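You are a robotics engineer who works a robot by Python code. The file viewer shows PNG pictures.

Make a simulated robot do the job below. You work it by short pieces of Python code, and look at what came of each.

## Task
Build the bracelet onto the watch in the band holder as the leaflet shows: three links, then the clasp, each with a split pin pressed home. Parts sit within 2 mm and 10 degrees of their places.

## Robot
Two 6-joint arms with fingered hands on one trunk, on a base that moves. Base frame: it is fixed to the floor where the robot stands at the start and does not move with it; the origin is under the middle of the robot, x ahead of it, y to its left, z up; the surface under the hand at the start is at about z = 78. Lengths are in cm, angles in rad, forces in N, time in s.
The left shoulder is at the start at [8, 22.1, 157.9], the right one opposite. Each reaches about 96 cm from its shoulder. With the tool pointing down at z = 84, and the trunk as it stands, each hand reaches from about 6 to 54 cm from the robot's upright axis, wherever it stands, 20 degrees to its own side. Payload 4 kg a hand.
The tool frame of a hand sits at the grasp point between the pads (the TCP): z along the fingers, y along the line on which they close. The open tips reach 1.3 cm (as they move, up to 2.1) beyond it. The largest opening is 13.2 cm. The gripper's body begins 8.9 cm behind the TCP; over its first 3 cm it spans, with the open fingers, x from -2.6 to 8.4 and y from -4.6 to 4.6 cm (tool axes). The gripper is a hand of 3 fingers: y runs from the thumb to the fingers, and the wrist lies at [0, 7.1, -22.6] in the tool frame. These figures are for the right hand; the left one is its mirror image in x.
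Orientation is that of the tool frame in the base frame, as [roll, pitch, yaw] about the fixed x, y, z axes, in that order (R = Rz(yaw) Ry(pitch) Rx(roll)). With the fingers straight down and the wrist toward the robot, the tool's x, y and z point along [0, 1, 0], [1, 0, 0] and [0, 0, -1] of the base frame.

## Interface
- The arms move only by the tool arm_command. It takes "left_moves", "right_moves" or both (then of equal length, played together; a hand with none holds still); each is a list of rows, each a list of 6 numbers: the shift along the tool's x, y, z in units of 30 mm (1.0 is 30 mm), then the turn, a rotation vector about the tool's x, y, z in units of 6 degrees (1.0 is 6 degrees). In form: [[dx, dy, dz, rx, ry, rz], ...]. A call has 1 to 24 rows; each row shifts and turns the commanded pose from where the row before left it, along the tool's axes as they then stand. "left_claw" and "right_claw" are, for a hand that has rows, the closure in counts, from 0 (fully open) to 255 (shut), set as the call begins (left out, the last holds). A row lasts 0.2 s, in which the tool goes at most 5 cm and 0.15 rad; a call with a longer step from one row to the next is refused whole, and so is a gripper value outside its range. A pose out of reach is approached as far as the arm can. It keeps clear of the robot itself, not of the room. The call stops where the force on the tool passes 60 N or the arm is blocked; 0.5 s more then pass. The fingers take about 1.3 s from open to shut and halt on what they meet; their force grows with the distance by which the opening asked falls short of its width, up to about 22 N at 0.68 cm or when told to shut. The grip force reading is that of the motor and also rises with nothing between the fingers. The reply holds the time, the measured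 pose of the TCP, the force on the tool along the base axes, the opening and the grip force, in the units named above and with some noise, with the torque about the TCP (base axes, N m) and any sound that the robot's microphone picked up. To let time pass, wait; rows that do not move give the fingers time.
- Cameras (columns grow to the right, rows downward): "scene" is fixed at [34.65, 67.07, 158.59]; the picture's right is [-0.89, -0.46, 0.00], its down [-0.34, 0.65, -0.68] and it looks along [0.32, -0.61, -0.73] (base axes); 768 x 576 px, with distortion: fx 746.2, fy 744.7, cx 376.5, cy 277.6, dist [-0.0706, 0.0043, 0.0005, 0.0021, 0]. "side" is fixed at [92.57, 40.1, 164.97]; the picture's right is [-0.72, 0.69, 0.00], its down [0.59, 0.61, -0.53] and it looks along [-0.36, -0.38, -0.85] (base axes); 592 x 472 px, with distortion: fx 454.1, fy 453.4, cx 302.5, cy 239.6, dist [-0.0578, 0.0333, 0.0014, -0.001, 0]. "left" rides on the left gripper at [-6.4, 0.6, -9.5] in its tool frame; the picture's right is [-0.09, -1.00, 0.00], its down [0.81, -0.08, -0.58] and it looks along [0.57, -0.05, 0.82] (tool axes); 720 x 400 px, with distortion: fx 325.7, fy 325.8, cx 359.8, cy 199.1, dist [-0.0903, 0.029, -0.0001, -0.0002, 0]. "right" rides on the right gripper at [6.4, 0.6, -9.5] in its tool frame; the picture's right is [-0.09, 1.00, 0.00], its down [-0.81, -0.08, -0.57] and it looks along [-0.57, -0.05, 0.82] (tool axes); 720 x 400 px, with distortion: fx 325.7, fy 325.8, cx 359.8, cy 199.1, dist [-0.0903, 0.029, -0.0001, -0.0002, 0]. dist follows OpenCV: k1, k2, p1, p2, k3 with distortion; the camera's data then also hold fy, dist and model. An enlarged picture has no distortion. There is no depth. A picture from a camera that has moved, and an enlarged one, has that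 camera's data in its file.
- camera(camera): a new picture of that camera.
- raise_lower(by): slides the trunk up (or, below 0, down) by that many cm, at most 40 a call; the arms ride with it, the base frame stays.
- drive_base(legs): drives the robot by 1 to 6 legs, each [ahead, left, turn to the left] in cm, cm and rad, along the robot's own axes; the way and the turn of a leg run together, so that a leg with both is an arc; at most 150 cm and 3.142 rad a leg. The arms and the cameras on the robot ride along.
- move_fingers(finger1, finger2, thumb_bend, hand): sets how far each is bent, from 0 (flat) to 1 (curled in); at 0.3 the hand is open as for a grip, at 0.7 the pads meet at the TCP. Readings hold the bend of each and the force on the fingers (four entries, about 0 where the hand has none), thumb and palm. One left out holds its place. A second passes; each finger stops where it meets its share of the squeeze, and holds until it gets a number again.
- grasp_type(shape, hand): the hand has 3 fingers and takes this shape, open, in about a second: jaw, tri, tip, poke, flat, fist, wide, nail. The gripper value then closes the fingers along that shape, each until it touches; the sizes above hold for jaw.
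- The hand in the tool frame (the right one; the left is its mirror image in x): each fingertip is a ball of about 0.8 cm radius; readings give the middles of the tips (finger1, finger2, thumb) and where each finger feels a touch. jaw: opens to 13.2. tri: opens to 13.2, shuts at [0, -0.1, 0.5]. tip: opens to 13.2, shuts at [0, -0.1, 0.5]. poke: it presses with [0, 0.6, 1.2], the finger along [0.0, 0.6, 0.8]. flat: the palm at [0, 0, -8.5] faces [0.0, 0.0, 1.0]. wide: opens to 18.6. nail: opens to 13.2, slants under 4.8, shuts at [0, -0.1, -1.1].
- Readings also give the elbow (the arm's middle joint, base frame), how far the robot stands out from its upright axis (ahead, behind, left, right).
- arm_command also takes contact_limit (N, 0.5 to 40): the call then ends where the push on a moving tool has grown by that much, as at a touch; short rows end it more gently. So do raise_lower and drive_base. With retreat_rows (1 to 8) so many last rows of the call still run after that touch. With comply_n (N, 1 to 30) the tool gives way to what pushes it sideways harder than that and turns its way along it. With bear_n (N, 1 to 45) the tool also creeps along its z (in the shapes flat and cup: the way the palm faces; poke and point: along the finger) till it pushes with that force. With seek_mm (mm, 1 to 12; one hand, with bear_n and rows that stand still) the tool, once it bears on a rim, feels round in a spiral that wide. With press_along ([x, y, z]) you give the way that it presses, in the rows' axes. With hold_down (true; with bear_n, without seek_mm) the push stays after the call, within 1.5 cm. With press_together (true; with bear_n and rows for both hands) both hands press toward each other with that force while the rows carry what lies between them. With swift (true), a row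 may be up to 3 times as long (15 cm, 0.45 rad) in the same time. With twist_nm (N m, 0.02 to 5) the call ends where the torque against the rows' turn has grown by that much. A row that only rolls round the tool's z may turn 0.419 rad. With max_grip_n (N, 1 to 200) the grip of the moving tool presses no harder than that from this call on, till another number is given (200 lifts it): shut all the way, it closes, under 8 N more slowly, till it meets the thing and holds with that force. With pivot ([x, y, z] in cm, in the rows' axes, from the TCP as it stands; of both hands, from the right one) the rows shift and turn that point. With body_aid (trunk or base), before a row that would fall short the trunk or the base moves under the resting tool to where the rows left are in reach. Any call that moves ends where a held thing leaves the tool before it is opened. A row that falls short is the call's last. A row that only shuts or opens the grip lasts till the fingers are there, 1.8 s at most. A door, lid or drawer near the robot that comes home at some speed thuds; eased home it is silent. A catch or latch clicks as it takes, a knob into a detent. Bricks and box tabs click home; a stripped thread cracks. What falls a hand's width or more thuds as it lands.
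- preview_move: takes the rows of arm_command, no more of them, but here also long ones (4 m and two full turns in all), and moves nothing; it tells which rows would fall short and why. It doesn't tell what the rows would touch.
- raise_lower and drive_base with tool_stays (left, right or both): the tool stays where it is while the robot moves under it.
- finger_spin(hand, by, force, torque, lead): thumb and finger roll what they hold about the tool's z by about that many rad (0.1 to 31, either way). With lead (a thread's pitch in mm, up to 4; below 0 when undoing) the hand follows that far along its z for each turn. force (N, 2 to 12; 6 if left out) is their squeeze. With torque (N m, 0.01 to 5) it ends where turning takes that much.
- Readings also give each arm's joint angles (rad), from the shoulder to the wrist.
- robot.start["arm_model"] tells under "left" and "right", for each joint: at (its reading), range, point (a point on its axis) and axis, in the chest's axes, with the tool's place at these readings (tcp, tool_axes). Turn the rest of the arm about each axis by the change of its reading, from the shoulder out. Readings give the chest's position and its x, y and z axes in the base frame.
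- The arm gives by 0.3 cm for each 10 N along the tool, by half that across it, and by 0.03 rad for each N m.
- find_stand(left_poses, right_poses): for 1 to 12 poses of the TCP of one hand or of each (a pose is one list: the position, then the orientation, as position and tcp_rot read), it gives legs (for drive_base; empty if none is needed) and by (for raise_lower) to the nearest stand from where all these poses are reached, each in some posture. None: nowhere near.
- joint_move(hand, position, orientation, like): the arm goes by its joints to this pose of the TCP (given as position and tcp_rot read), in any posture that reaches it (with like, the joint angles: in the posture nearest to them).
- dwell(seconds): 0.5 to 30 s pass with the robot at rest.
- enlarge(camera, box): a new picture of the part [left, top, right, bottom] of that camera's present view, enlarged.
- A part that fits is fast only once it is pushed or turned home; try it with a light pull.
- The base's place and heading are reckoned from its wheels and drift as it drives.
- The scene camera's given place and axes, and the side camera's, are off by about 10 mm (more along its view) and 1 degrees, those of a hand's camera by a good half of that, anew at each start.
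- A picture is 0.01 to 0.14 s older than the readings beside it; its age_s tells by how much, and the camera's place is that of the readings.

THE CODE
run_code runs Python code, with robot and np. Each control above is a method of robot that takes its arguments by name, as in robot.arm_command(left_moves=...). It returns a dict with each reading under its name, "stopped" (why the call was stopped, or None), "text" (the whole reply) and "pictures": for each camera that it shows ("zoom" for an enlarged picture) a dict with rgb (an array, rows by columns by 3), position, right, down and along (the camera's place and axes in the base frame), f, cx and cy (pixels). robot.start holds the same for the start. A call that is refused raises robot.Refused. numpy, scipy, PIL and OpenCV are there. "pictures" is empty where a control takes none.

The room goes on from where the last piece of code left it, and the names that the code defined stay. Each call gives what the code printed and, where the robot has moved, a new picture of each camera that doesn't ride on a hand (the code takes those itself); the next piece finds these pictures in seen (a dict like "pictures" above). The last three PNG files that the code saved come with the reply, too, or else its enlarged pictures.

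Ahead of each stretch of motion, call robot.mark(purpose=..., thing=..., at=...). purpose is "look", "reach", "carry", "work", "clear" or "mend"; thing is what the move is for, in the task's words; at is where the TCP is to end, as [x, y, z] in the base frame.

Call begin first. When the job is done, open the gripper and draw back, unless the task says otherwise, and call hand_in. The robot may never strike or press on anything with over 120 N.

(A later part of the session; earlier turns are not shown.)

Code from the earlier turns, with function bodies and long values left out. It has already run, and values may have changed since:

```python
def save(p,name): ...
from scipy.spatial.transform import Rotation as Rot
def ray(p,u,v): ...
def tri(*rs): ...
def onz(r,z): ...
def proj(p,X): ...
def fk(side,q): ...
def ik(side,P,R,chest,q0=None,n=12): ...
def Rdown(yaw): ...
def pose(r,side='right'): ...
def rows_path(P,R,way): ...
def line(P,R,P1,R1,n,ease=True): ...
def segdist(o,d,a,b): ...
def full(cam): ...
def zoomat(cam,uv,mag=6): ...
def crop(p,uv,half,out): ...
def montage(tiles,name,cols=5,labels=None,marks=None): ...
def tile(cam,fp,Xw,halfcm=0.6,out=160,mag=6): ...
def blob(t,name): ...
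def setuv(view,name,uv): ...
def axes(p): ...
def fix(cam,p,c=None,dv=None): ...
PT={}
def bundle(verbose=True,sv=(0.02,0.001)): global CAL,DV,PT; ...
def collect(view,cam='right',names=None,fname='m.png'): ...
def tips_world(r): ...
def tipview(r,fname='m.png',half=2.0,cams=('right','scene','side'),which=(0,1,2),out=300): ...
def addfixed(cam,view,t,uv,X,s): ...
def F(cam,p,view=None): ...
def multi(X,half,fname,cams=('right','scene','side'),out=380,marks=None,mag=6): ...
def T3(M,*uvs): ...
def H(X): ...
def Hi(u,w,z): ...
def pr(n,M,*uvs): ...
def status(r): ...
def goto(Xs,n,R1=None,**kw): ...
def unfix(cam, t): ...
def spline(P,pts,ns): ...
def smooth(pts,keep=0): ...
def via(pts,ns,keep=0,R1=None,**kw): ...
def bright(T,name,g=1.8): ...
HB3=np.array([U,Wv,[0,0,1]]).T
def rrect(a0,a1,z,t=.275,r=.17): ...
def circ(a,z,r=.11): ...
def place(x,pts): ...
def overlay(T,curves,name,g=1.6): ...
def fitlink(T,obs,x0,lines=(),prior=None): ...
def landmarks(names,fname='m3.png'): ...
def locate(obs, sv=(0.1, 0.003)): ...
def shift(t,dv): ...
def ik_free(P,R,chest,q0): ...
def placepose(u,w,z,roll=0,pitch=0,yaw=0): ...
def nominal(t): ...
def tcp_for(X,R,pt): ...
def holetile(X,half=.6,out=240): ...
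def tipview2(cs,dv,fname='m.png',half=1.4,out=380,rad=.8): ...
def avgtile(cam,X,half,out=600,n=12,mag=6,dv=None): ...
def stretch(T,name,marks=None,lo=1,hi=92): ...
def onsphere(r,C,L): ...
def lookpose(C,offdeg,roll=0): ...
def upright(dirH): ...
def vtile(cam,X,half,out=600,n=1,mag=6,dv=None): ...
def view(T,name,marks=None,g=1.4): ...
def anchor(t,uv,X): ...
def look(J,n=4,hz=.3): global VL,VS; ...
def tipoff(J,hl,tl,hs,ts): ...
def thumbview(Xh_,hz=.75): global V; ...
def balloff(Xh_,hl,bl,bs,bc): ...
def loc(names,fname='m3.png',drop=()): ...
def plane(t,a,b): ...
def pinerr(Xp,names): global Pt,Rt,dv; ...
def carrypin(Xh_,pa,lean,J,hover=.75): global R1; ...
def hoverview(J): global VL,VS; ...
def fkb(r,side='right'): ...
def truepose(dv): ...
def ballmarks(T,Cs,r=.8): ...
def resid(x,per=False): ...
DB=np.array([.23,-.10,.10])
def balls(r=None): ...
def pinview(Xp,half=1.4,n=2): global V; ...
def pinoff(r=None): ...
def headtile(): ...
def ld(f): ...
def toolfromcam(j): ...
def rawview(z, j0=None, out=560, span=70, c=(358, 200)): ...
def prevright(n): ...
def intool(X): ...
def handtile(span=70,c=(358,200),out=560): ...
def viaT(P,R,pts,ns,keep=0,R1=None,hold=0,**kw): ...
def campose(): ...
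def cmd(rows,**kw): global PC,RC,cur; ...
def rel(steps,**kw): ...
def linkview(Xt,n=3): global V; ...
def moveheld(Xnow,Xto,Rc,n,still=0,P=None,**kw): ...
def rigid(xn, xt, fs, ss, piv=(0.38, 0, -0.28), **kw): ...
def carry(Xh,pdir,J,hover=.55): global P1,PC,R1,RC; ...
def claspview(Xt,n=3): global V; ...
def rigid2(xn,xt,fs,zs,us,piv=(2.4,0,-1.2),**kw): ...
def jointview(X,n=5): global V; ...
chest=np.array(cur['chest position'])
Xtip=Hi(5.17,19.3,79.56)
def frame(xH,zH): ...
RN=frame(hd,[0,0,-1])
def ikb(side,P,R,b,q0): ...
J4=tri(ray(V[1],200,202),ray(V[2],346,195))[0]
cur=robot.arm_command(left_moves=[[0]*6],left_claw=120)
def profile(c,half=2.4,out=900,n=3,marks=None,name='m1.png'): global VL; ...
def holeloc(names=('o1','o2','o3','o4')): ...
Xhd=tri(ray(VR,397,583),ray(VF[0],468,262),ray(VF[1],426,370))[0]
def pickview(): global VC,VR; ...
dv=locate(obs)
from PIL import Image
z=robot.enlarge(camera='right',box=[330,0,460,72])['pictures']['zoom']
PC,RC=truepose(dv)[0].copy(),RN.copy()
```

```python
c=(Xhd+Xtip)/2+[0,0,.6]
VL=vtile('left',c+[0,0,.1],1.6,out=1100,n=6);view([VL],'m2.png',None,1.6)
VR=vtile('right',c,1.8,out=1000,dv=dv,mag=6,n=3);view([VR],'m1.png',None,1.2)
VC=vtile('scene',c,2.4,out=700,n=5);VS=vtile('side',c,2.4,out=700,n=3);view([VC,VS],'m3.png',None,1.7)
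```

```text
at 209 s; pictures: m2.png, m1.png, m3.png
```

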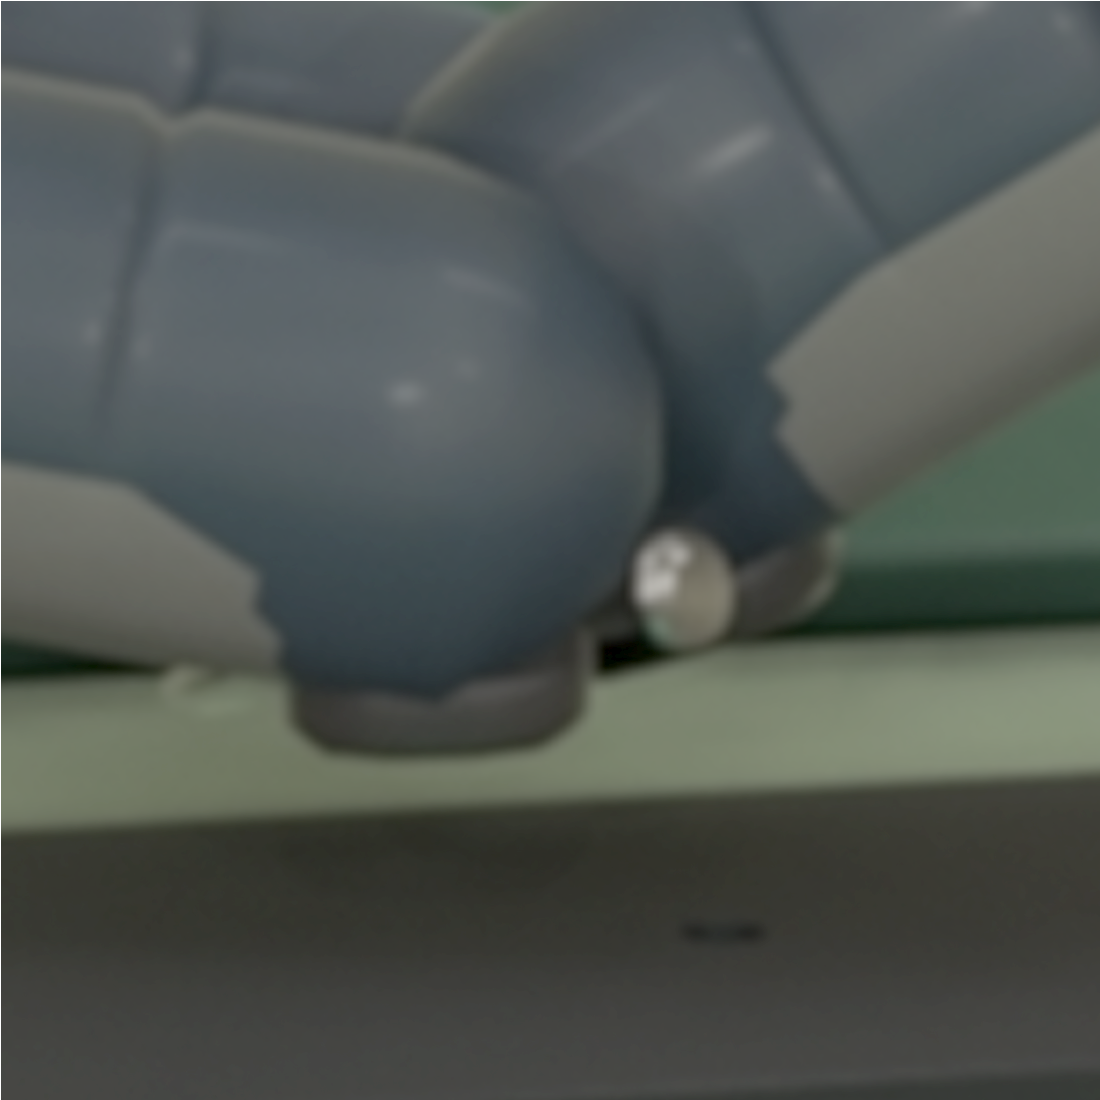

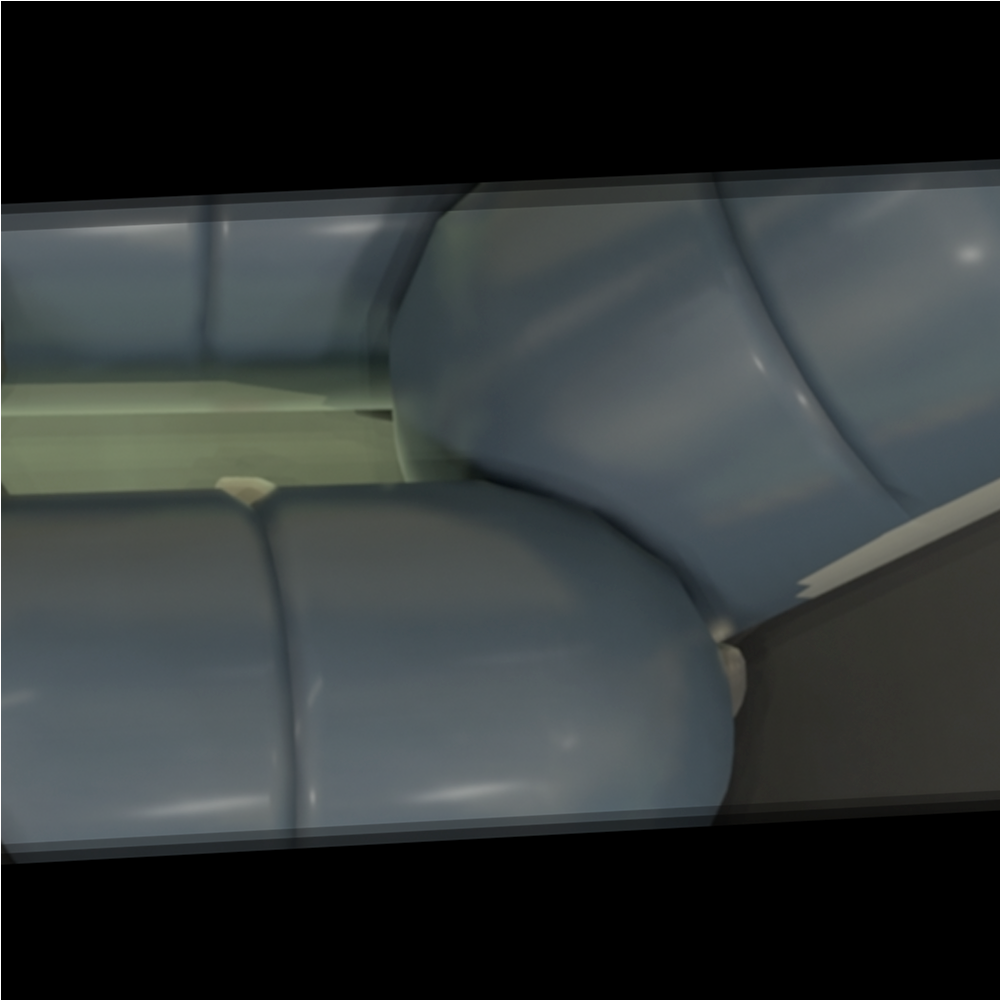

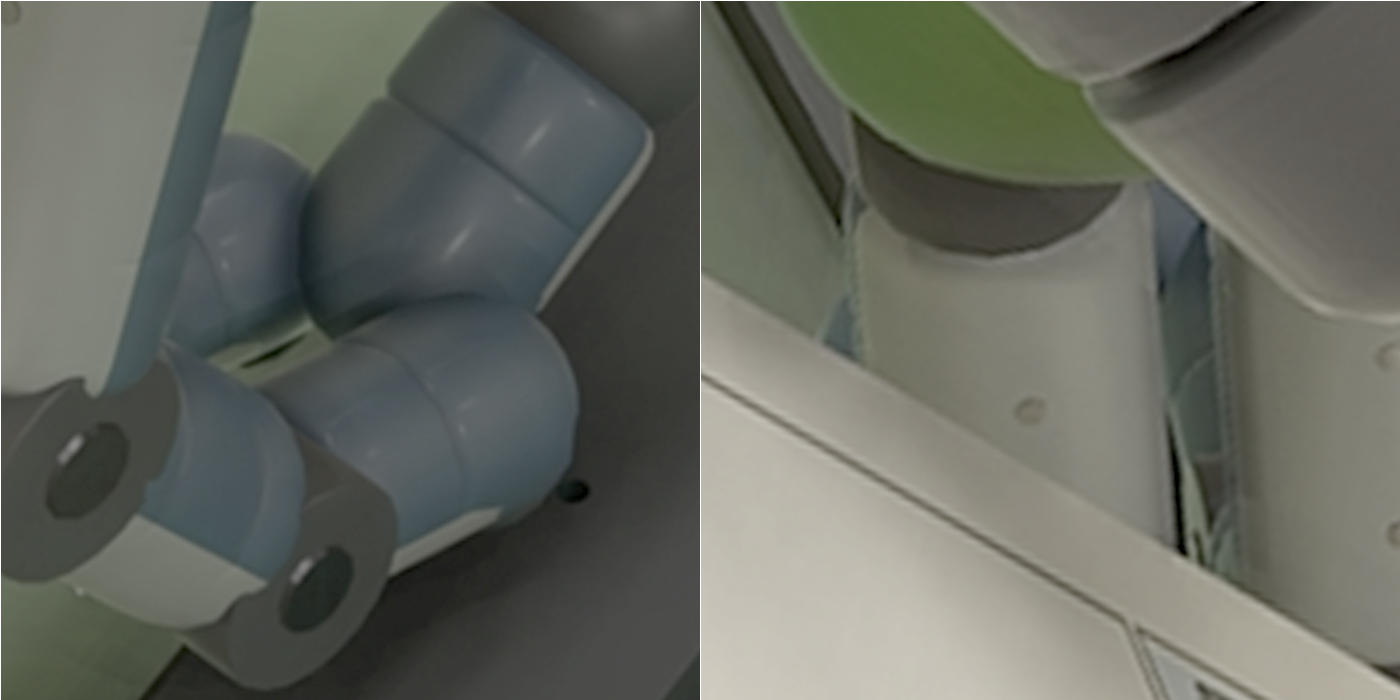

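```python
dv=locate(holeloc())
VR=vtile('right',c,1.8,out=1000,dv=dv,mag=6,n=1);view([VR],'m1.png',None,1.2)
for k in ('o1','o2'): print(k,H(PT[k]),proj(VL,PT[k]))
Pt,Rt=truepose(dv);print(H(Pt))
for b in balls(): print(b,proj(VL,Pt+Rt@b),proj(VR,Pt+Rt@b))
print(H(VL['position']),H(VR['position']))
```

```text
o1 [89.  25.2] 715
o2 [80.8 31. ] 709
o3 [76.  34.6] 643
o4 [73.2 36.6] 572
dv (u,w,z) [0.19  0.293 0.059] rot [ 0.003 -0.001 -0.002] res [-0.3  0.8  0.3 -0.2  0.1 -0.3 -0.2  0. ]
o1 [ 5.019 16.489 79.53 ] [746.826 965.631]
o2 [10.005 16.485 79.53 ] [2417.482  856.647]
[ 4.617 18.163 79.771]
[ 1.37  0.24 -1.14] [365.703 473.686] [435.504 761.426]
[-0.91  0.21 -1.01] [414.945 333.09 ] [338.098 236.71 ]
[ 0.23 -0.51 -1.34] [646.069 314.273] [599.089 403.575]
[ -4.291 -20.16   90.28 ] [ 2.059 12.414 89.427]
at 209 s; pictures: m3.png, m1.png
```

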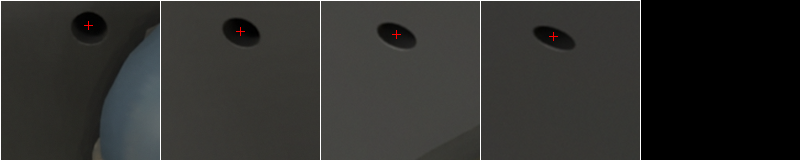

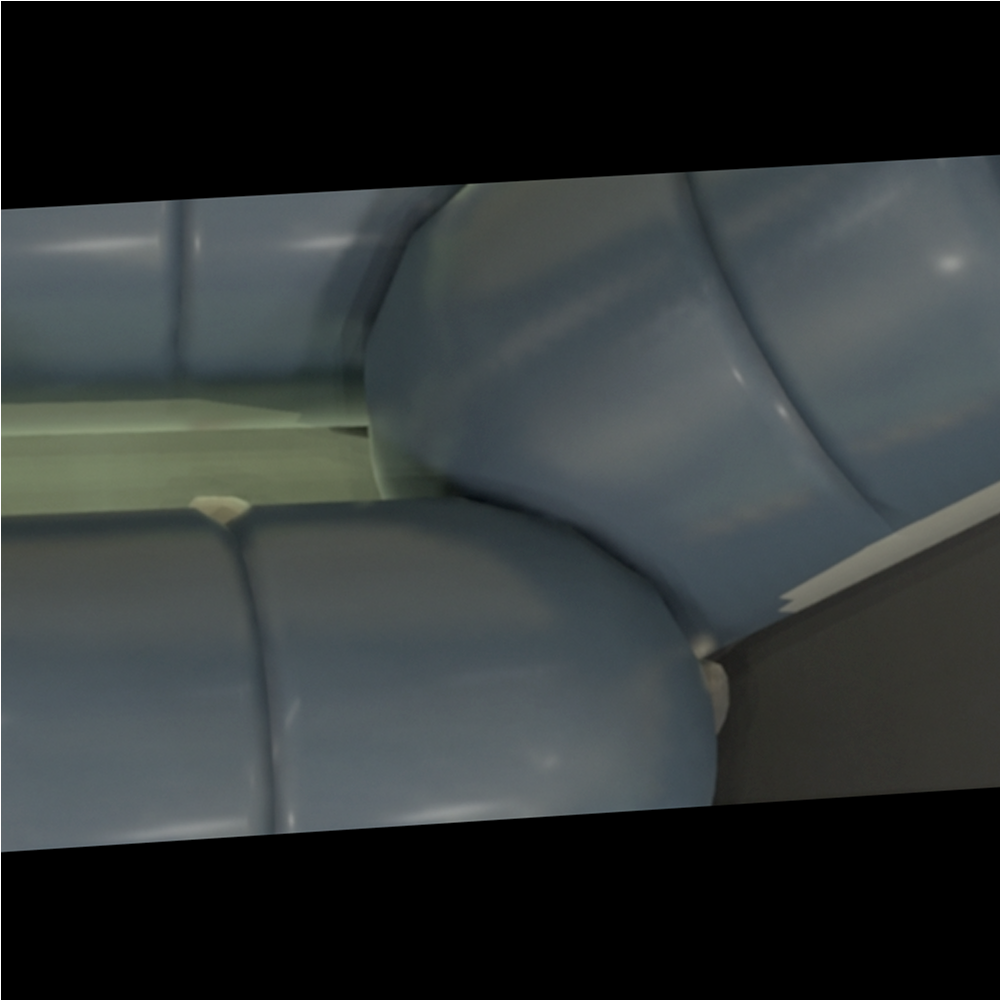

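```python
La=anchor(VL,(724,933),PT['o1'])
Xh,e=tri(ray(La,685,588),ray(VR,680,697));print('head',H(Xh),e,'tool',intool(Xh))
Xt,e=tri(ray(La,175,685),ray(VR,205,505));print('tip',H(Xt),e,'tool',intool(Xt))
print(np.linalg.norm(Xh-Xt))
d=(Xt-Xh)/np.linalg.norm(Xt-Xh);print('dir H',HB3.T@d,'tool',Rt.T@d)
for b in balls(): 
    B=Pt+Rt@b;print(b-DB,proj(La,B),'dist to axis',np.linalg.norm(np.cross(B-Xh,d)),'along',(B-Xh)@d, 'to head',np.linalg.norm(B-Xh))
print(cur['right_fingertips'],cur['right_bend'],cur['right_finger forces'],cur.get('right_touch'))
```

```text
head [ 5.018 17.05  80.386] [np.float64(0.024796914929680534), np.float64(0.024796914929685762)] tool [ 0.735 -0.586 -0.715]
tip [ 3.979 18.965 79.678] [np.float64(0.011860130927265376), np.float64(0.011860130927273045)] tool [-0.831  0.929 -0.007]
2.2910076391854286
dir H [-0.454  0.836 -0.309] tool [-0.684  0.661  0.309]
[ 1.14  0.34 -1.24] [342.877 441.054] dist to axis 1.1253829545636649 along 0.17346859300605813 to head 1.1386738546141935
[-1.14  0.31 -1.11] [392.119 300.459] dist to axis 1.185087326633527 along 1.7523511089560302 to head 2.115458905487608
[ 0.   -0.41 -1.44] [623.242 281.642] dist to axis 0.9701081657206168 along 0.39500452813463505 to head 1.0474437600390225
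[[1.14, 0.34, -1.24], [-1.14, 0.31, -1.11], [0.0, -0.41, -1.44]] [0.77, 0.77, 0.61] [0.0, 0.1, 0.0, 0.1, 0.0, 0.0] None
at 209 s; pictures: none, as the robot has not moved
```

```python
ph=Rt.T@(Xh-Pt); dT=Rt.T@d; ptip=ph+2.36*dT
print('true tool head',ph,'tip',ptip,'dir',dT)
def pinpose(dT,gam,down=np.array([0,0,-1.])):
    # tool z heading gam (deg from -u toward +w): 90 = pointing +w
    hz=HB3@np.array([-np.cos(np.radians(gam)),np.sin(np.radians(gam)),0]);hz=hz-down*(hz@down);hz/=np.linalg.norm(hz)
    zl=np.array([0,0,1.])-dT*dT[2];zl/=np.linalg.norm(zl)
    A=np.array([dT,zl,np.cross(dT,zl)]).T;B=np.array([down,hz,np.cross(down,hz)]).T
    return B@A.T
for gam in (50,65,80,95,110,125):
    R=pinpose(dT,gam);P=tcp_for(J4,R,ptip)
    print(gam,H(P),'x',HB3.T@R[:,0],'y',HB3.T@R[:,1],'wrist',H(P+R@[0,7.1,-22.6]))
    for q0 in ([0.6,-0.4,1.2,1.8,-1.32,-0.79],[0.3,-0.4,1.2,1.0,-1.32,0.5],[0.3,-0.4,1.5,-1.5,1.0,-0.79]):
        print('   ',ikb('right',P,R,(8,6,.2,0),q0))
print(chest)
```

```text
true tool head [ 0.965 -0.686 -0.615] tip [-0.648  0.875  0.114] dir [-0.684  0.661  0.309]
50 [10.71   0.03  83.007] x [0.39  0.617 0.684] y [ 0.689  0.297 -0.661] wrist [ 29.416 -14.324  85.291]
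    ([0.83, -0.23, 1.17, 1.6, -1.85, 0.2], 0.0, [16.0, -11.0, 108.0])
    ([0.83, -0.23, 1.17, 1.6, -1.85, 0.2], 0.0, [16.0, -11.0, 108.0])
    ([0.83, -0.23, 1.17, -1.54, 1.85, -2.95], 0.0, [16.0, -11.0, 109.0])
65 [10.734  0.1   83.007] x [0.536 0.495 0.684] y [ 0.742  0.109 -0.661] wrist [ 25.088 -18.606  85.291]
    ([0.75, -0.37, 1.27, 1.8, -1.58, 0.12], 0.0, [11.0, -9.0, 109.0])
    ([0.75, -0.37, 1.27, 1.8, -1.58, 0.12], 0.0, [11.0, -9.0, 109.0])
    ([0.75, -0.37, 1.28, -1.35, 1.58, -3.0], 0.2, [11.0, -9.0, 110.0])
80 [10.776  0.162 83.007] x [0.646 0.339 0.684] y [ 0.745 -0.087 -0.661] wrist [ 19.799 -21.622  85.291]
    ([0.42, -0.47, 1.32, 2.23, -1.19, -0.12], 0.0, [7.0, -11.0, 111.0])
    ([0.42, -0.47, 1.32, 2.23, -1.19, -0.12], 0.0, [7.0, -11.0, 111.0])
    ([0.6, -0.48, 1.42, -1.15, 1.27, -3.0], 2.4, [7.0, -9.0, 111.0])
95 [10.832  0.211 83.007] x [0.712 0.161 0.684] y [ 0.697 -0.277 -0.661] wrist [ 13.909 -23.166  85.291]
    ([0.01, -0.49, 1.33, 2.86, -0.93, -0.56], 1.4, [6.0, -17.0, 111.0])
    ([0.01, -0.49, 1.33, 2.86, -0.93, -0.56], 1.4, [6.0, -17.0, 111.0])
    ([0.49, -0.55, 1.52, -1.0, 1.02, -3.0], 5.5, [4.0, -9.0, 112.0])
110 [10.899  0.244 83.007] x [ 0.729 -0.029  0.684] y [ 0.602 -0.448 -0.661] wrist [  7.821 -23.133  85.291]
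    ([0.08, -0.5, 1.36, 2.86, -0.9, -0.55], 5.8, [5.0, -16.0, 111.0])
    ([0.08, -0.5, 1.36, 2.86, -0.9, -0.55], 5.8, [5.0, -16.0, 111.0])
    ([-0.66, -0.4, 1.28, -2.29, -1.12, -1.4], 0.0, [13.0, -22.0, 110.0])
125 [10.972  0.259 83.007] x [ 0.697 -0.217  0.684] y [ 0.466 -0.588 -0.661] wrist [  1.949 -21.525  85.291]
    ([0.15, -0.51, 1.39, 2.86, -0.87, -0.53], 10.2, [5.0, -15.0, 111.0])
    ([0.15, -0.51, 1.39, 2.86, -0.87, -0.53], 10.2, [5.0, -15.0, 111.0])
    ([-0.78, -0.27, 1.2, -1.98, -1.36, -1.62], 0.0, [16.0, -19.0, 109.0])
[  0.2   -0.01 145.82]
at 209 s; pictures: none, as the robot has not moved
```

```python
from PIL import ImageDraw
cc=Pt+Rt@np.array([1.37,1.5,-4.5])
W=vtile('left',cc,8,out=1100,n=2,mag=2)
off=np.array([724,933])-proj(VL,PT['o1'])
Wa=dict(W);Wa['cx']+=off[0]*W['f']/VL['f'];Wa['cy']+=off[1]*W['f']/VL['f']
im=Image.fromarray(np.clip(W['rgb']*1.3,0,255).astype(np.uint8));dr=ImageDraw.Draw(im)
for y in range(-7,9):
    for z_ in range(-11,2):
        u_,v_=proj(Wa,Pt+Rt@(np.array([2.0,y,z_])+DB));dr.ellipse([u_-2,v_-2,u_+2,v_+2],fill=(255,0,0) if y%2 or z_%2 else (255,255,0))
        if y%2==0 and z_%2==0: dr.text((u_+3,v_+2),f'{y},{z_}',fill=(255,255,0))
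im.save('m1.png')
```

```text
at 209 s; pictures: m1.png
```

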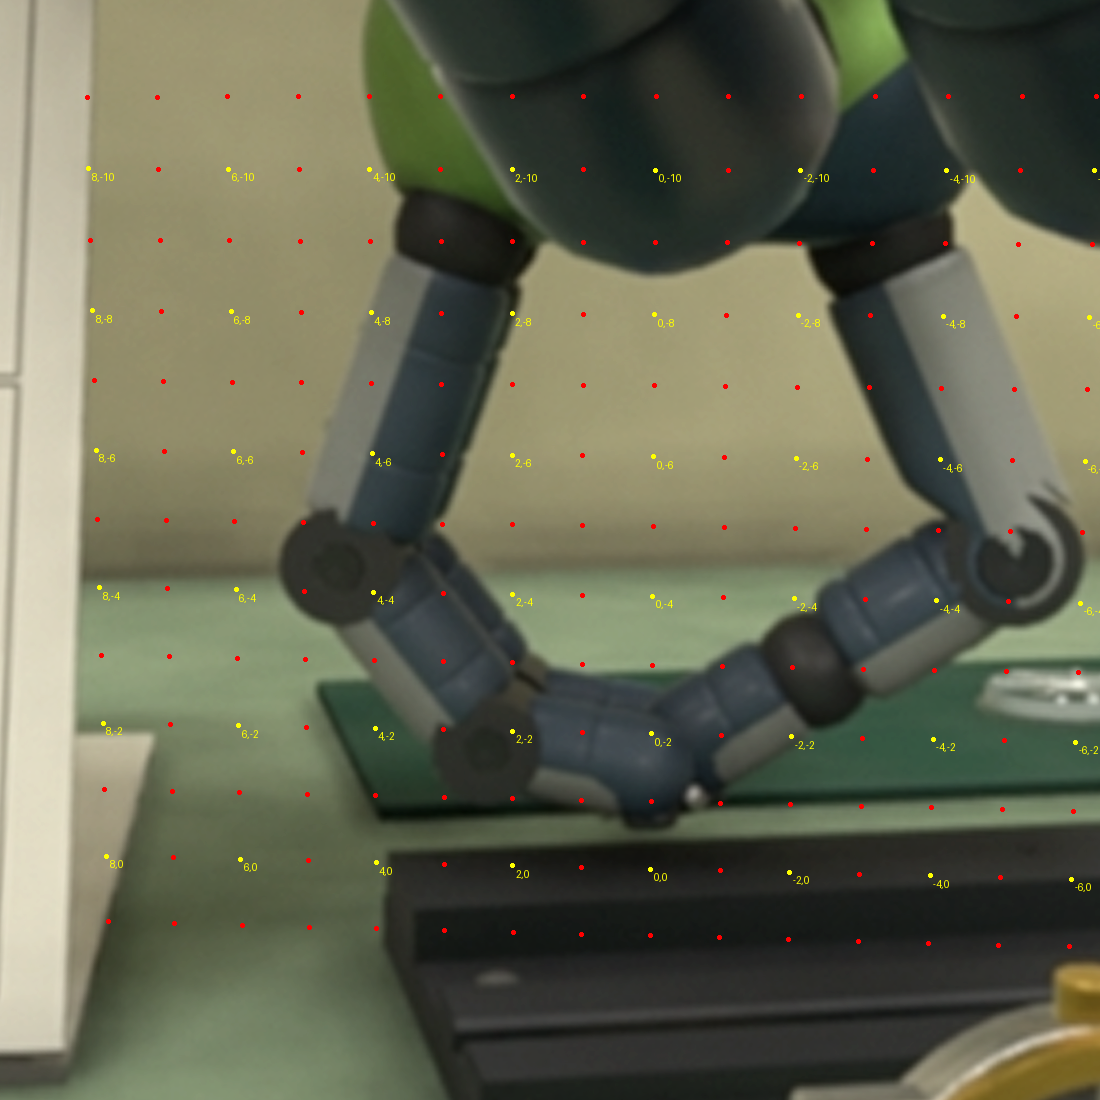

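```python
def inhand(name='m1.png',half=1.7,n=4,right=True):
    global VL,VR,Pt,Rt
    Pt,Rt=truepose(dv);c=Pt+Rt@((ph+ptip)/2)
    VL=vtile('left',c,half,out=700,n=n);T=[VL]
    if right: VR=vtile('right',c,half,out=700,dv=dv,mag=4);T.append(VR)
    view(T,name,[Pt+Rt@ph,Pt+Rt@ptip],1.4)
inhand('m2.png')
robot.mark(purpose='mend',thing='fallen split pin, carried to the clasp',at=[float(v) for v in PC+HB3@np.array([2.5,-1.2,.1])])
rel([(.25,-.1,.1),(.6,-.3,0),(.8,-.4,0),(.6,-.3,0),(.25,-.1,0)])
dv=locate(holeloc())
inhand()
```

```text
t 210.1 H [ 6.927 16.58  79.85 ] rot err [-0.004  0.002  1.841] F [0.3, 0.4, -0.8] w 0.0 grip 6.8 stopped None
  tips [[1.14, 0.34, -1.24], [-1.14, 0.31, -1.11], [0.0, -0.41, -1.44]] bend [0.77, 0.77, 0.61] ff [0.1, 0.0, 0.1, 0.1, 0.0, 0.1] chest z 145.73
  commanded [ 7.121 17.067 79.884] cam-derived [ 6.974 16.62  79.734]
o1 [148.7   3.9] 174
o2 [72.  34.9] 505
o3 [69.8 40.7] 632
o4 [67.  43.1] 567
dv (u,w,z) [0.075 0.258 0.106] rot [ 0.003  0.001 -0.002] res [ 0.2  1.1 -0.2 -0.5  0.  -0.3]
at 210 s; pictures: scene, side, m2.png, m3.png, m1.png
```

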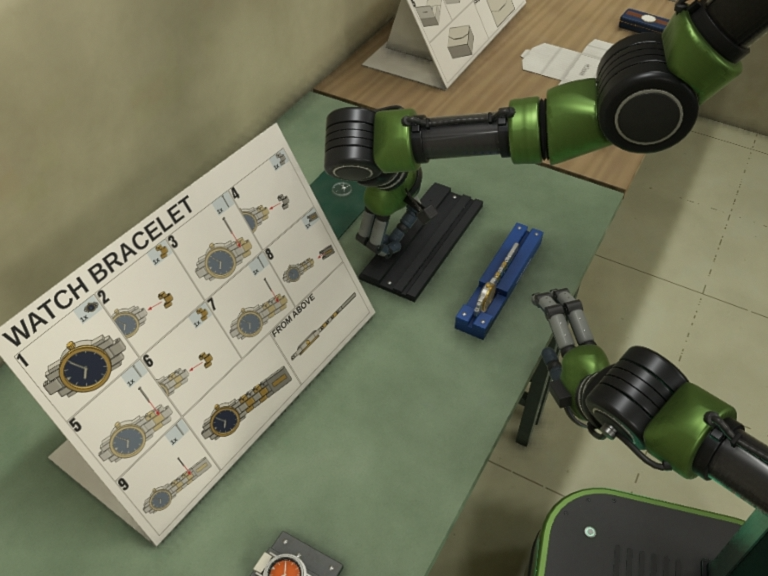

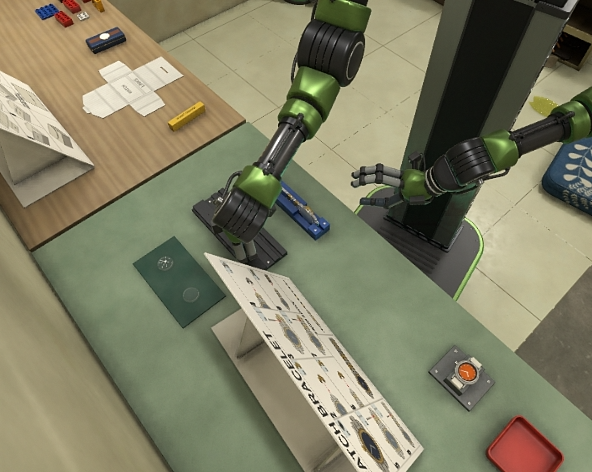

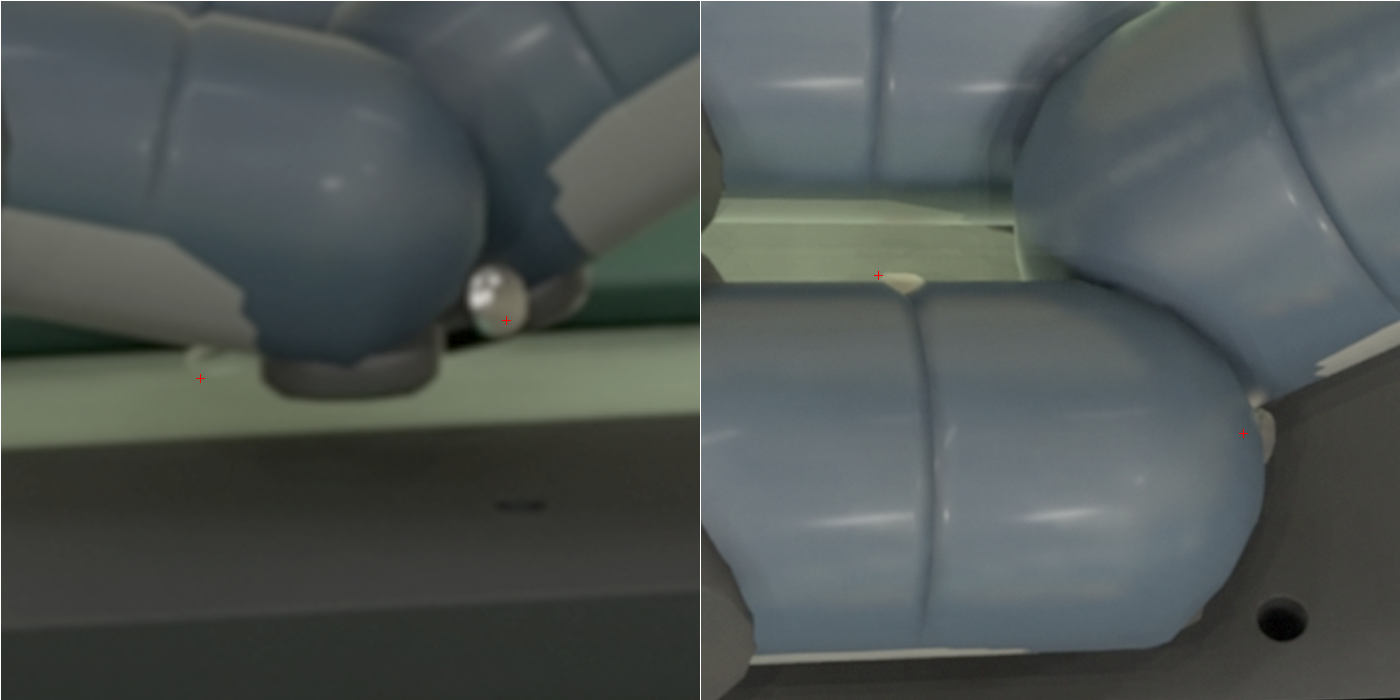

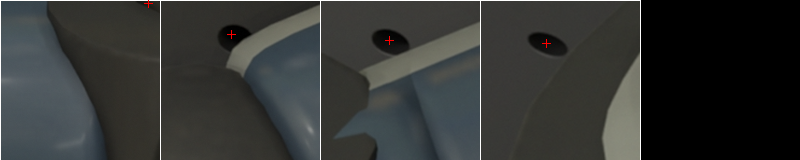

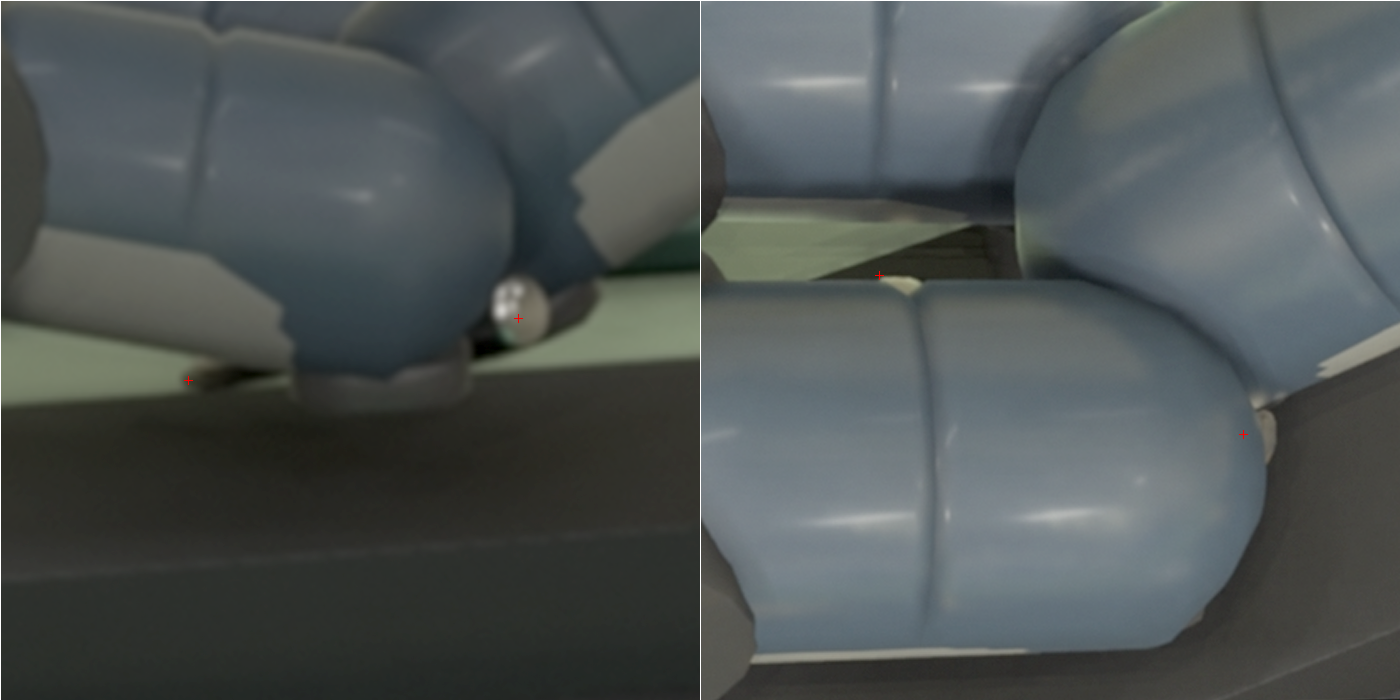

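```python
cur=robot.move_fingers(finger2=0.95,hand='right');status(cur)
inhand()
cc=Pt+Rt@np.array([1.37,1.5,-4.5])
W=vtile('left',cc,8,out=900,n=2,mag=2);view([W],'m2.png',None,1.3)
```

```text
t 211.0 H [ 6.936 16.61  79.89 ] rot err [-0.004  0.002  1.841] F [-0.2, 0.4, 0.1] w 0.0 grip 0.1 stopped None
  tips [[1.14, 0.34, -1.24], [-1.24, 0.25, -1.2], [0.06, -0.5, -1.38]] bend [0.77, 0.77, 0.61] ff [0.0, 0.0, 0.0, 0.0, 0.0, 0.0] chest z 145.73
   left_mean force [-0.41, 0.09, -0.05]
   right_mean force [-0.02, -0.05, 0.18]
at 211 s; pictures: scene, side, m1.png, m2.png
```

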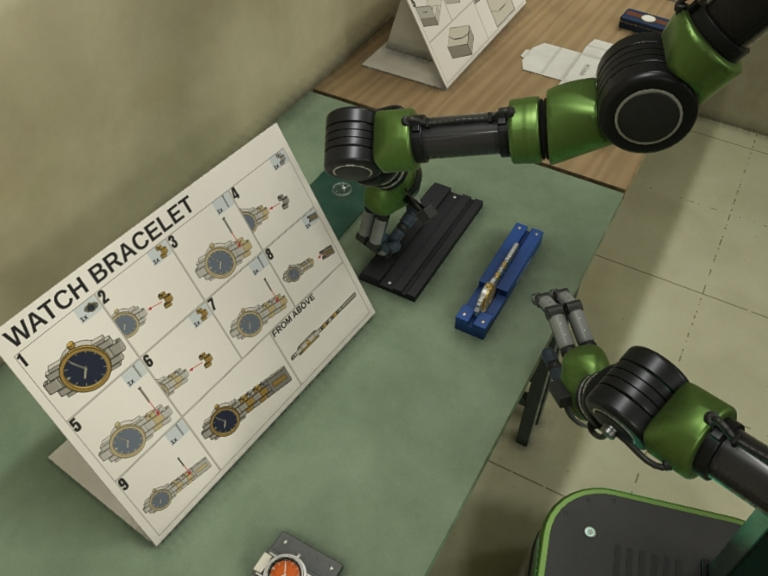

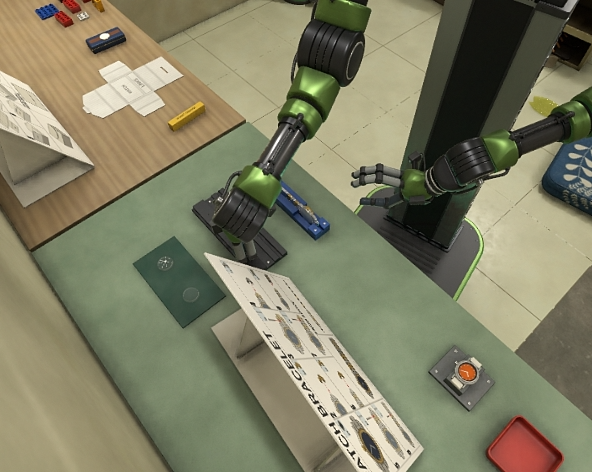

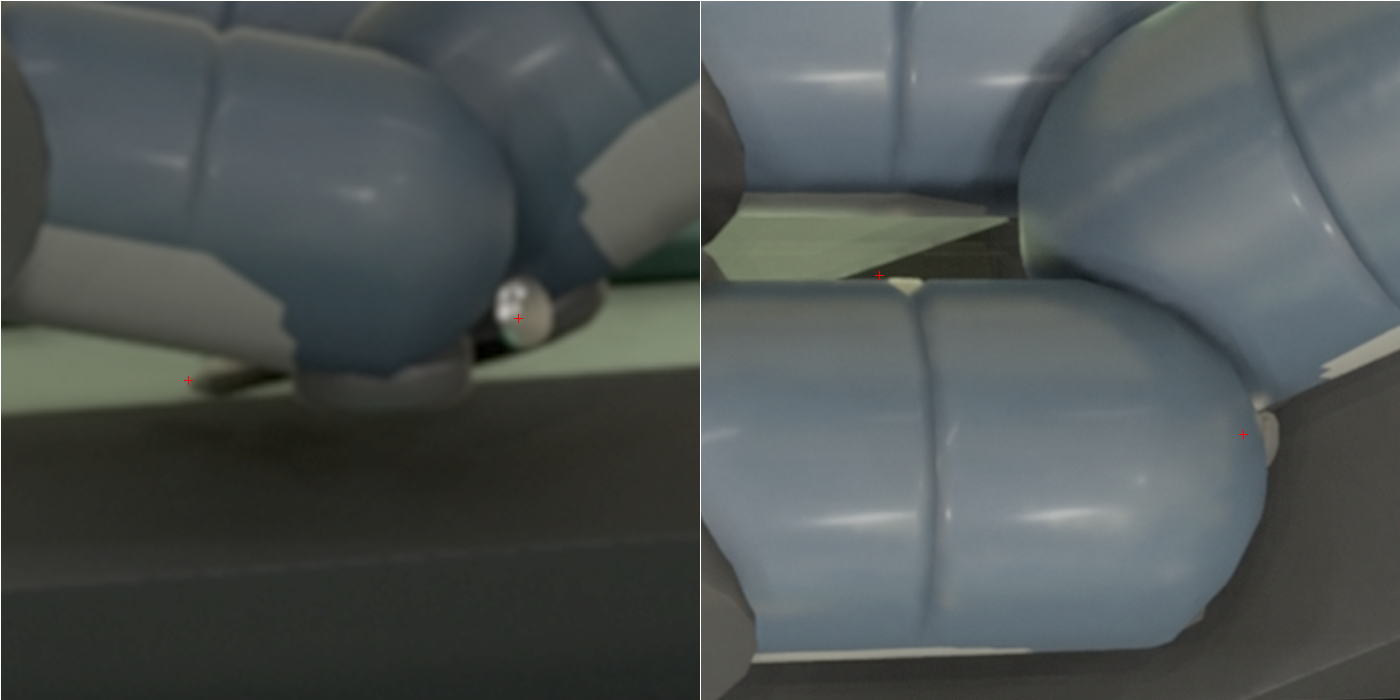

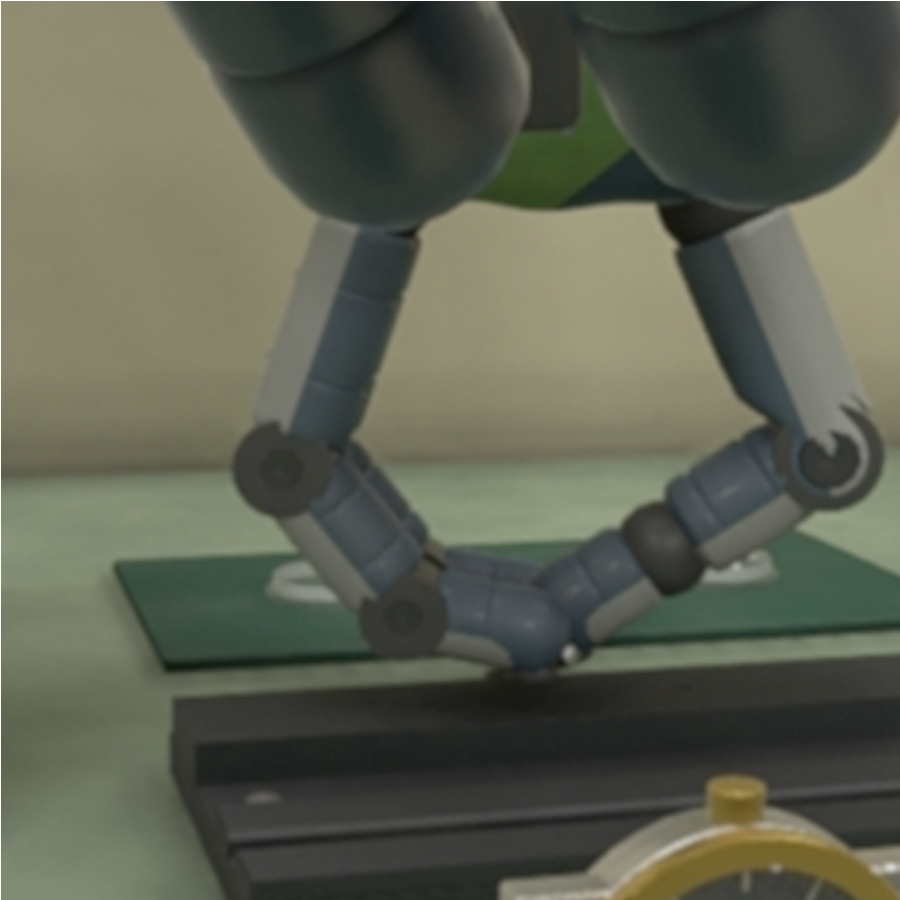

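```python
q_now=np.array(cur['right_joint angles'])[[0,1,3,4,5,6]];print(q_now)
R0=RC.copy();d0=R0@dT;ax=np.cross(d0,[0,0,-1.]);TAU=np.degrees(np.arccos(-d0[2]));ax/=np.linalg.norm(ax);print('full tilt',TAU)
def Ryt(psi,tau): return Rot.from_rotvec([0,0,np.radians(psi)]).as_matrix()@Rot.from_rotvec(ax*np.radians(tau)).as_matrix()@R0
B0=(7.94,5.7,.205,0)
print(ikb('right',PC,RC,B0,q_now))
for sg in (1,-1):
  for tau in (0,20,40,60,72):
    q=q_now.copy();s=''
    for psi in range(0,sg*201,sg*20):
        R=Ryt(psi,tau);X=Hi(11,max(0,16-abs(psi)/9),86);P=tcp_for(X,R,ptip)
        qq,e,el=ikb('right',P,R,B0,np.clip(q,[-1.86,-1.15,.04,-2.86,-2.0,-3.0],[1.86,2.16,2.56,2.86,2.0,3.0]));q=np.array(qq)
        s+=f' {psi}:{e}({qq[3]:.1f},{qq[4]:.1f},{qq[5]:.1f})'
    print('tau',tau,s)
```

```text
[-0.099  0.457  0.894 -0.562 -1.768 -0.948]
full tilt 72.01127389890411
([-0.1, 0.5, 0.81, -0.56, -1.74, -0.93], 0.0, [40.0, -8.0, 115.0])
tau 0  0:0.0(-0.6,-1.9,-1.1) 20:0.0(-0.7,-1.8,-1.4) 40:0.0(-0.7,-1.6,-1.7) 60:0.0(-0.6,-1.4,-2.0) 80:0.0(-0.5,-1.2,-2.3) 100:0.0(-0.2,-1.0,-2.8) 120:2.3(-0.1,-1.0,-3.0) 140:7.1(-0.3,-0.9,-3.0) 160:11.6(-0.4,-0.7,-3.0) 180:15.8(-0.6,-0.5,-3.0) 200:19.4(-0.8,-0.4,-3.0)
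tau 20  0:0.0(-0.7,-2.0,-1.2) 20:0.0(-0.9,-1.9,-1.5) 40:0.0(-0.9,-1.7,-1.7) 60:0.0(-1.0,-1.5,-1.9) 80:0.0(-0.9,-1.3,-2.2) 100:0.0(-0.8,-1.0,-2.4) 120:0.0(-0.5,-0.7,-2.9) 140:3.5(-0.5,-0.5,-3.0) 160:7.9(-0.6,-0.3,-3.0) 180:12.2(-0.8,-0.1,-3.0) 200:0.0(-2.2,1.6,-1.9)
tau 40  0:3.8(-0.7,-2.0,-1.1) 20:0.9(-0.9,-1.9,-1.3) 40:2.2(-1.1,-1.7,-1.3) 60:5.8(-1.3,-1.7,-1.4) 80:9.3(-1.4,-1.6,-1.4) 100:12.7(-1.6,-1.6,-1.3) 120:15.6(-2.0,-1.6,-1.1) 140:17.3(-2.6,-1.7,-0.8) 160:18.4(-2.9,-1.7,-0.8) 180:20.8(-2.9,-1.7,-0.8) 200:23.9(-2.9,-1.8,-0.9)
tau 60  0:9.0(-0.8,-2.0,-1.3) 20:5.7(-1.1,-2.0,-1.4) 40:2.2(-1.3,-1.9,-1.5) 60:1.4(-1.4,-1.8,-1.4) 80:5.0(-1.6,-1.7,-1.4) 100:8.2(-1.8,-1.7,-1.3) 120:10.8(-2.1,-1.8,-1.1) 140:12.3(-2.7,-1.8,-0.9) 160:13.6(-2.9,-1.9,-0.8) 180:16.6(-2.9,-1.9,-0.8) 200:20.5(-2.9,-1.9,-0.8)
tau 72  0:12.1(-0.9,-2.0,-1.4) 20:8.6(-1.2,-2.0,-1.5) 40:4.8(-1.4,-1.9,-1.6) 60:1.1(-1.5,-1.8,-1.6) 80:2.3(-1.7,-1.8,-1.4) 100:5.5(-1.9,-1.8,-1.3) 120:7.8(-2.2,-1.8,-1.2) 140:9.2(-2.7,-1.9,-1.0) 160:10.8(-2.9,-1.9,-0.9) 180:14.4(-2.9,-2.0,-0.8) 200:18.7(-2.9,-2.0,-0.8)
tau 0  0:0.0(-0.6,-1.9,-1.1) -20:2.4(-0.5,-2.0,-0.8) -40:5.5(-0.3,-2.0,-0.5) -60:6.9(-0.0,-2.0,-0.1) -80:6.5(0.2,-2.0,0.4) -100:4.6(0.4,-2.0,0.8) -120:1.6(0.6,-2.0,1.1) -140:0.0(0.7,-1.9,1.4) -160:0.0(0.7,-1.7,1.6) -180:0.0(0.7,-1.5,1.9) -200:0.0(0.6,-1.2,2.2)
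tau 20  0:0.0(-0.7,-2.0,-1.2) -20:1.4(-0.5,-2.0,-0.8) -40:2.0(-0.2,-2.0,-0.5) -60:3.6(0.1,-2.0,-0.3) -80:5.5(0.3,-2.0,-0.0) -100:7.8(0.5,-2.0,0.2) -120:10.6(0.7,-2.0,0.3) -140:13.6(0.9,-1.9,0.5) -160:16.1(1.0,-1.8,0.6) -180:18.5(1.2,-1.7,0.6) -200:20.9(1.5,-1.7,0.5)
tau 40  0:3.8(-0.7,-2.0,-1.1) -20:4.0(-0.5,-2.0,-0.9) -40:4.2(-0.2,-2.0,-0.7) -60:4.4(0.1,-2.0,-0.5) -80:4.5(0.4,-2.0,-0.2) -100:5.6(0.6,-2.0,-0.1) -120:7.9(0.8,-2.0,0.0) -140:11.0(1.0,-2.0,0.1) -160:13.6(1.2,-2.0,0.0) -180:15.8(1.5,-1.9,-0.1) -200:17.3(2.0,-1.8,-0.4)
tau 60  0:9.0(-0.8,-2.0,-1.3) -20:9.8(-0.5,-2.0,-1.1) -40:10.2(-0.2,-2.0,-0.8) -60:9.7(0.1,-2.0,-0.6) -80:8.2(0.5,-2.0,-0.4) -100:6.6(0.7,-2.0,-0.2) -120:6.4(0.9,-2.0,-0.2) -140:8.0(1.1,-2.0,-0.2) -160:9.7(1.3,-2.0,-0.3) -180:11.4(1.6,-2.0,-0.4) -200:12.4(2.3,-1.9,-0.6)
tau 72  0:12.1(-0.9,-2.0,-1.4) -20:13.3(-0.6,-2.0,-1.2) -40:13.9(-0.2,-2.0,-1.0) -60:13.1(0.1,-2.0,-0.7) -80:11.2(0.5,-2.0,-0.5) -100:8.8(0.8,-2.0,-0.3) -120:7.2(1.0,-2.0,-0.3) -140:7.1(1.1,-2.0,-0.3) -160:7.7(1.4,-2.0,-0.4) -180:8.6(1.7,-2.0,-0.6) -200:9.4(2.4,-2.0,-0.7)
at 211 s; pictures: none, as the robot has not moved
```

```python
IDX=[0,1,3,4,5,6]
def fkB(x,b=B0):
    dx,dy,yaw,dz=b;Rb=Rot.from_rotvec([0,0,yaw]).as_matrix();c=Rb@chest+[dx,dy,dz]
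    q=np.zeros(7);q[IDX]=x;p,r,pts=fk('right',q);return Rb@p+c,Rb@r,[Rb@a+c for a in pts]
def ikm(P,R,seeds):
    best=None
    for s in seeds:
        r=ikb('right',P,R,B0,np.clip(s,[-1.86,-1.15,.04,-2.86,-2.0,-3.0],[1.86,2.16,2.56,2.86,2.0,3.0]))
        if best is None or r[1]<best[1]: best=r
        if best[1]<.05: break
    return best
q_t=np.array([0.75,-0.37,1.27,1.8,-1.58,0.12])
e1=np.array([0,0,1.]);e2=dT-dT[2]*e1;e2/=np.linalg.norm(e2);e3=np.cross(e1,e2)
for s in np.linspace(0,1,11):
    P,R,_=fkB(q_now+(q_t-q_now)*s);g=R.T@[0,0,-1.]
    print(round(s,1),H(P).round(1),'tilt',np.degrees(np.arctan2(g@e2,g@e1)).round(0),'side',np.degrees(np.arcsin(g@e3)).round(0))
for tau in (0,15,30,45,60,72):
    s=''
    for psi in range(0,-201,-20):
        R=Ryt(psi,tau);X=Hi(11,max(0,16-abs(psi)/9),84);P=tcp_for(X,R,ptip)
        qq,e,el=ikm(P,R,[q_now+(q_t-q_now)*abs(psi)/180,[.3,.2,1.2,.5,-1.8,1.0],q_now,q_t])
        s+=f' {psi}:{e}({qq[3]:.1f},{qq[4]:.1f},{qq[5]:.1f})'
    print('tau',tau,s)
```

```text
0.0 [ 7.2 16.3 80.3] tilt -0.0 side 0.0
0.1 [ 7.3 12.6 76.6] tilt -2.0 side 11.0
0.2 [ 6.9  9.3 74.2] tilt -1.0 side 21.0
0.3 [ 6.1  6.6 72.9] tilt 3.0 side 30.0
0.4 [ 5.4  4.5 72.7] tilt 12.0 side 38.0
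0.5 [ 4.8  3.1 73.3] tilt 25.0 side 41.0
0.6 [ 4.7  2.2 74.6] tilt 39.0 side 40.0
0.7 [ 5.2  1.7 76.3] tilt 52.0 side 34.0
0.8 [ 6.4  1.3 78.4] tilt 61.0 side 25.0
0.9 [ 8.3  0.8 80.7] tilt 68.0 side 13.0
1.0 [10.8  0.1 83. ] tilt 72.0 side 0.0
tau 0  0:0.0(-0.6,-1.9,-1.1) -20:1.2(-0.5,-2.0,-0.8) -40:4.2(-0.3,-2.0,-0.5) -60:5.7(-0.0,-2.0,-0.1) -80:5.4(0.2,-2.0,0.4) -100:3.5(0.4,-2.0,0.7) -120:0.7(0.6,-2.0,1.1) -140:0.0(0.7,-1.9,1.3) -160:0.0(0.7,-1.6,1.6) -180:0.0(0.7,-1.4,1.9) -200:0.0(0.6,-1.2,2.2)
tau 15  0:0.0(-0.7,-1.9,-1.1) -20:1.7(-0.5,-2.0,-0.8) -40:2.5(-0.2,-1.9,-0.5) -60:3.7(0.0,-2.0,-0.2) -80:5.5(0.3,-2.0,0.0) -100:5.2(0.6,-2.0,0.6) -120:1.5(0.8,-2.0,0.9) -140:0.0(0.9,-1.9,1.1) -160:0.0(0.9,-1.6,1.3) -180:0.0(0.9,-1.3,1.6) -200:0.0(0.7,-0.9,1.9)
tau 30  0:2.0(-0.7,-1.9,-1.1) -20:1.9(-0.5,-2.0,-0.8) -40:1.2(-0.2,-2.0,-0.6) -60:1.2(0.1,-2.0,-0.3) -80:2.9(0.3,-2.0,-0.1) -100:5.3(0.6,-2.0,0.0) -120:2.7(0.9,-2.0,0.7) -140:0.0(1.1,-1.9,0.9) -160:0.0(1.1,-1.6,1.0) -180:0.0(1.1,-1.2,1.2) -200:0.0(1.1,-0.7,1.4)
tau 45  0:5.8(2.4,1.9,2.0) -20:6.0(-0.5,-2.0,-0.9) -40:5.6(-0.2,-2.0,-0.7) -60:4.8(0.1,-2.0,-0.5) -80:3.7(0.4,-2.0,-0.3) -100:3.7(0.6,-2.0,-0.1) -120:4.4(1.1,-2.0,0.6) -140:0.0(1.2,-2.0,0.7) -160:0.0(1.3,-1.7,0.8) -180:0.0(1.4,-1.3,0.8) -200:0.0(1.6,-0.6,0.8)
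tau 60  0:9.7(-0.8,-2.0,-1.2) -20:10.2(-0.5,-2.0,-1.0) -40:10.1(-0.2,-2.0,-0.8) -60:9.2(0.1,-2.0,-0.6) -80:7.3(0.4,-2.0,-0.4) -100:5.2(0.7,-2.0,-0.2) -120:4.7(0.9,-2.0,-0.2) -140:1.9(1.4,-2.0,0.5) -160:0.0(1.5,-1.8,0.5) -180:0.0(1.6,-1.4,0.4) -200:0.0(2.1,-0.8,0.2)
tau 72  0:12.8(-0.9,-2.0,-1.4) -20:13.6(-0.6,-2.0,-1.1) -40:13.8(-0.2,-2.0,-0.9) -60:12.8(0.1,-2.0,-0.7) -80:10.6(0.5,-2.0,-0.5) -100:7.8(0.7,-2.0,-0.3) -120:5.7(0.9,-2.0,-0.3) -140:3.8(1.5,-2.0,0.3) -160:0.0(1.6,-2.0,0.3) -180:0.0(1.8,-1.6,0.2) -200:0.0(2.3,-1.1,-0.1)
at 211 s; pictures: none, as the robot has not moved
```

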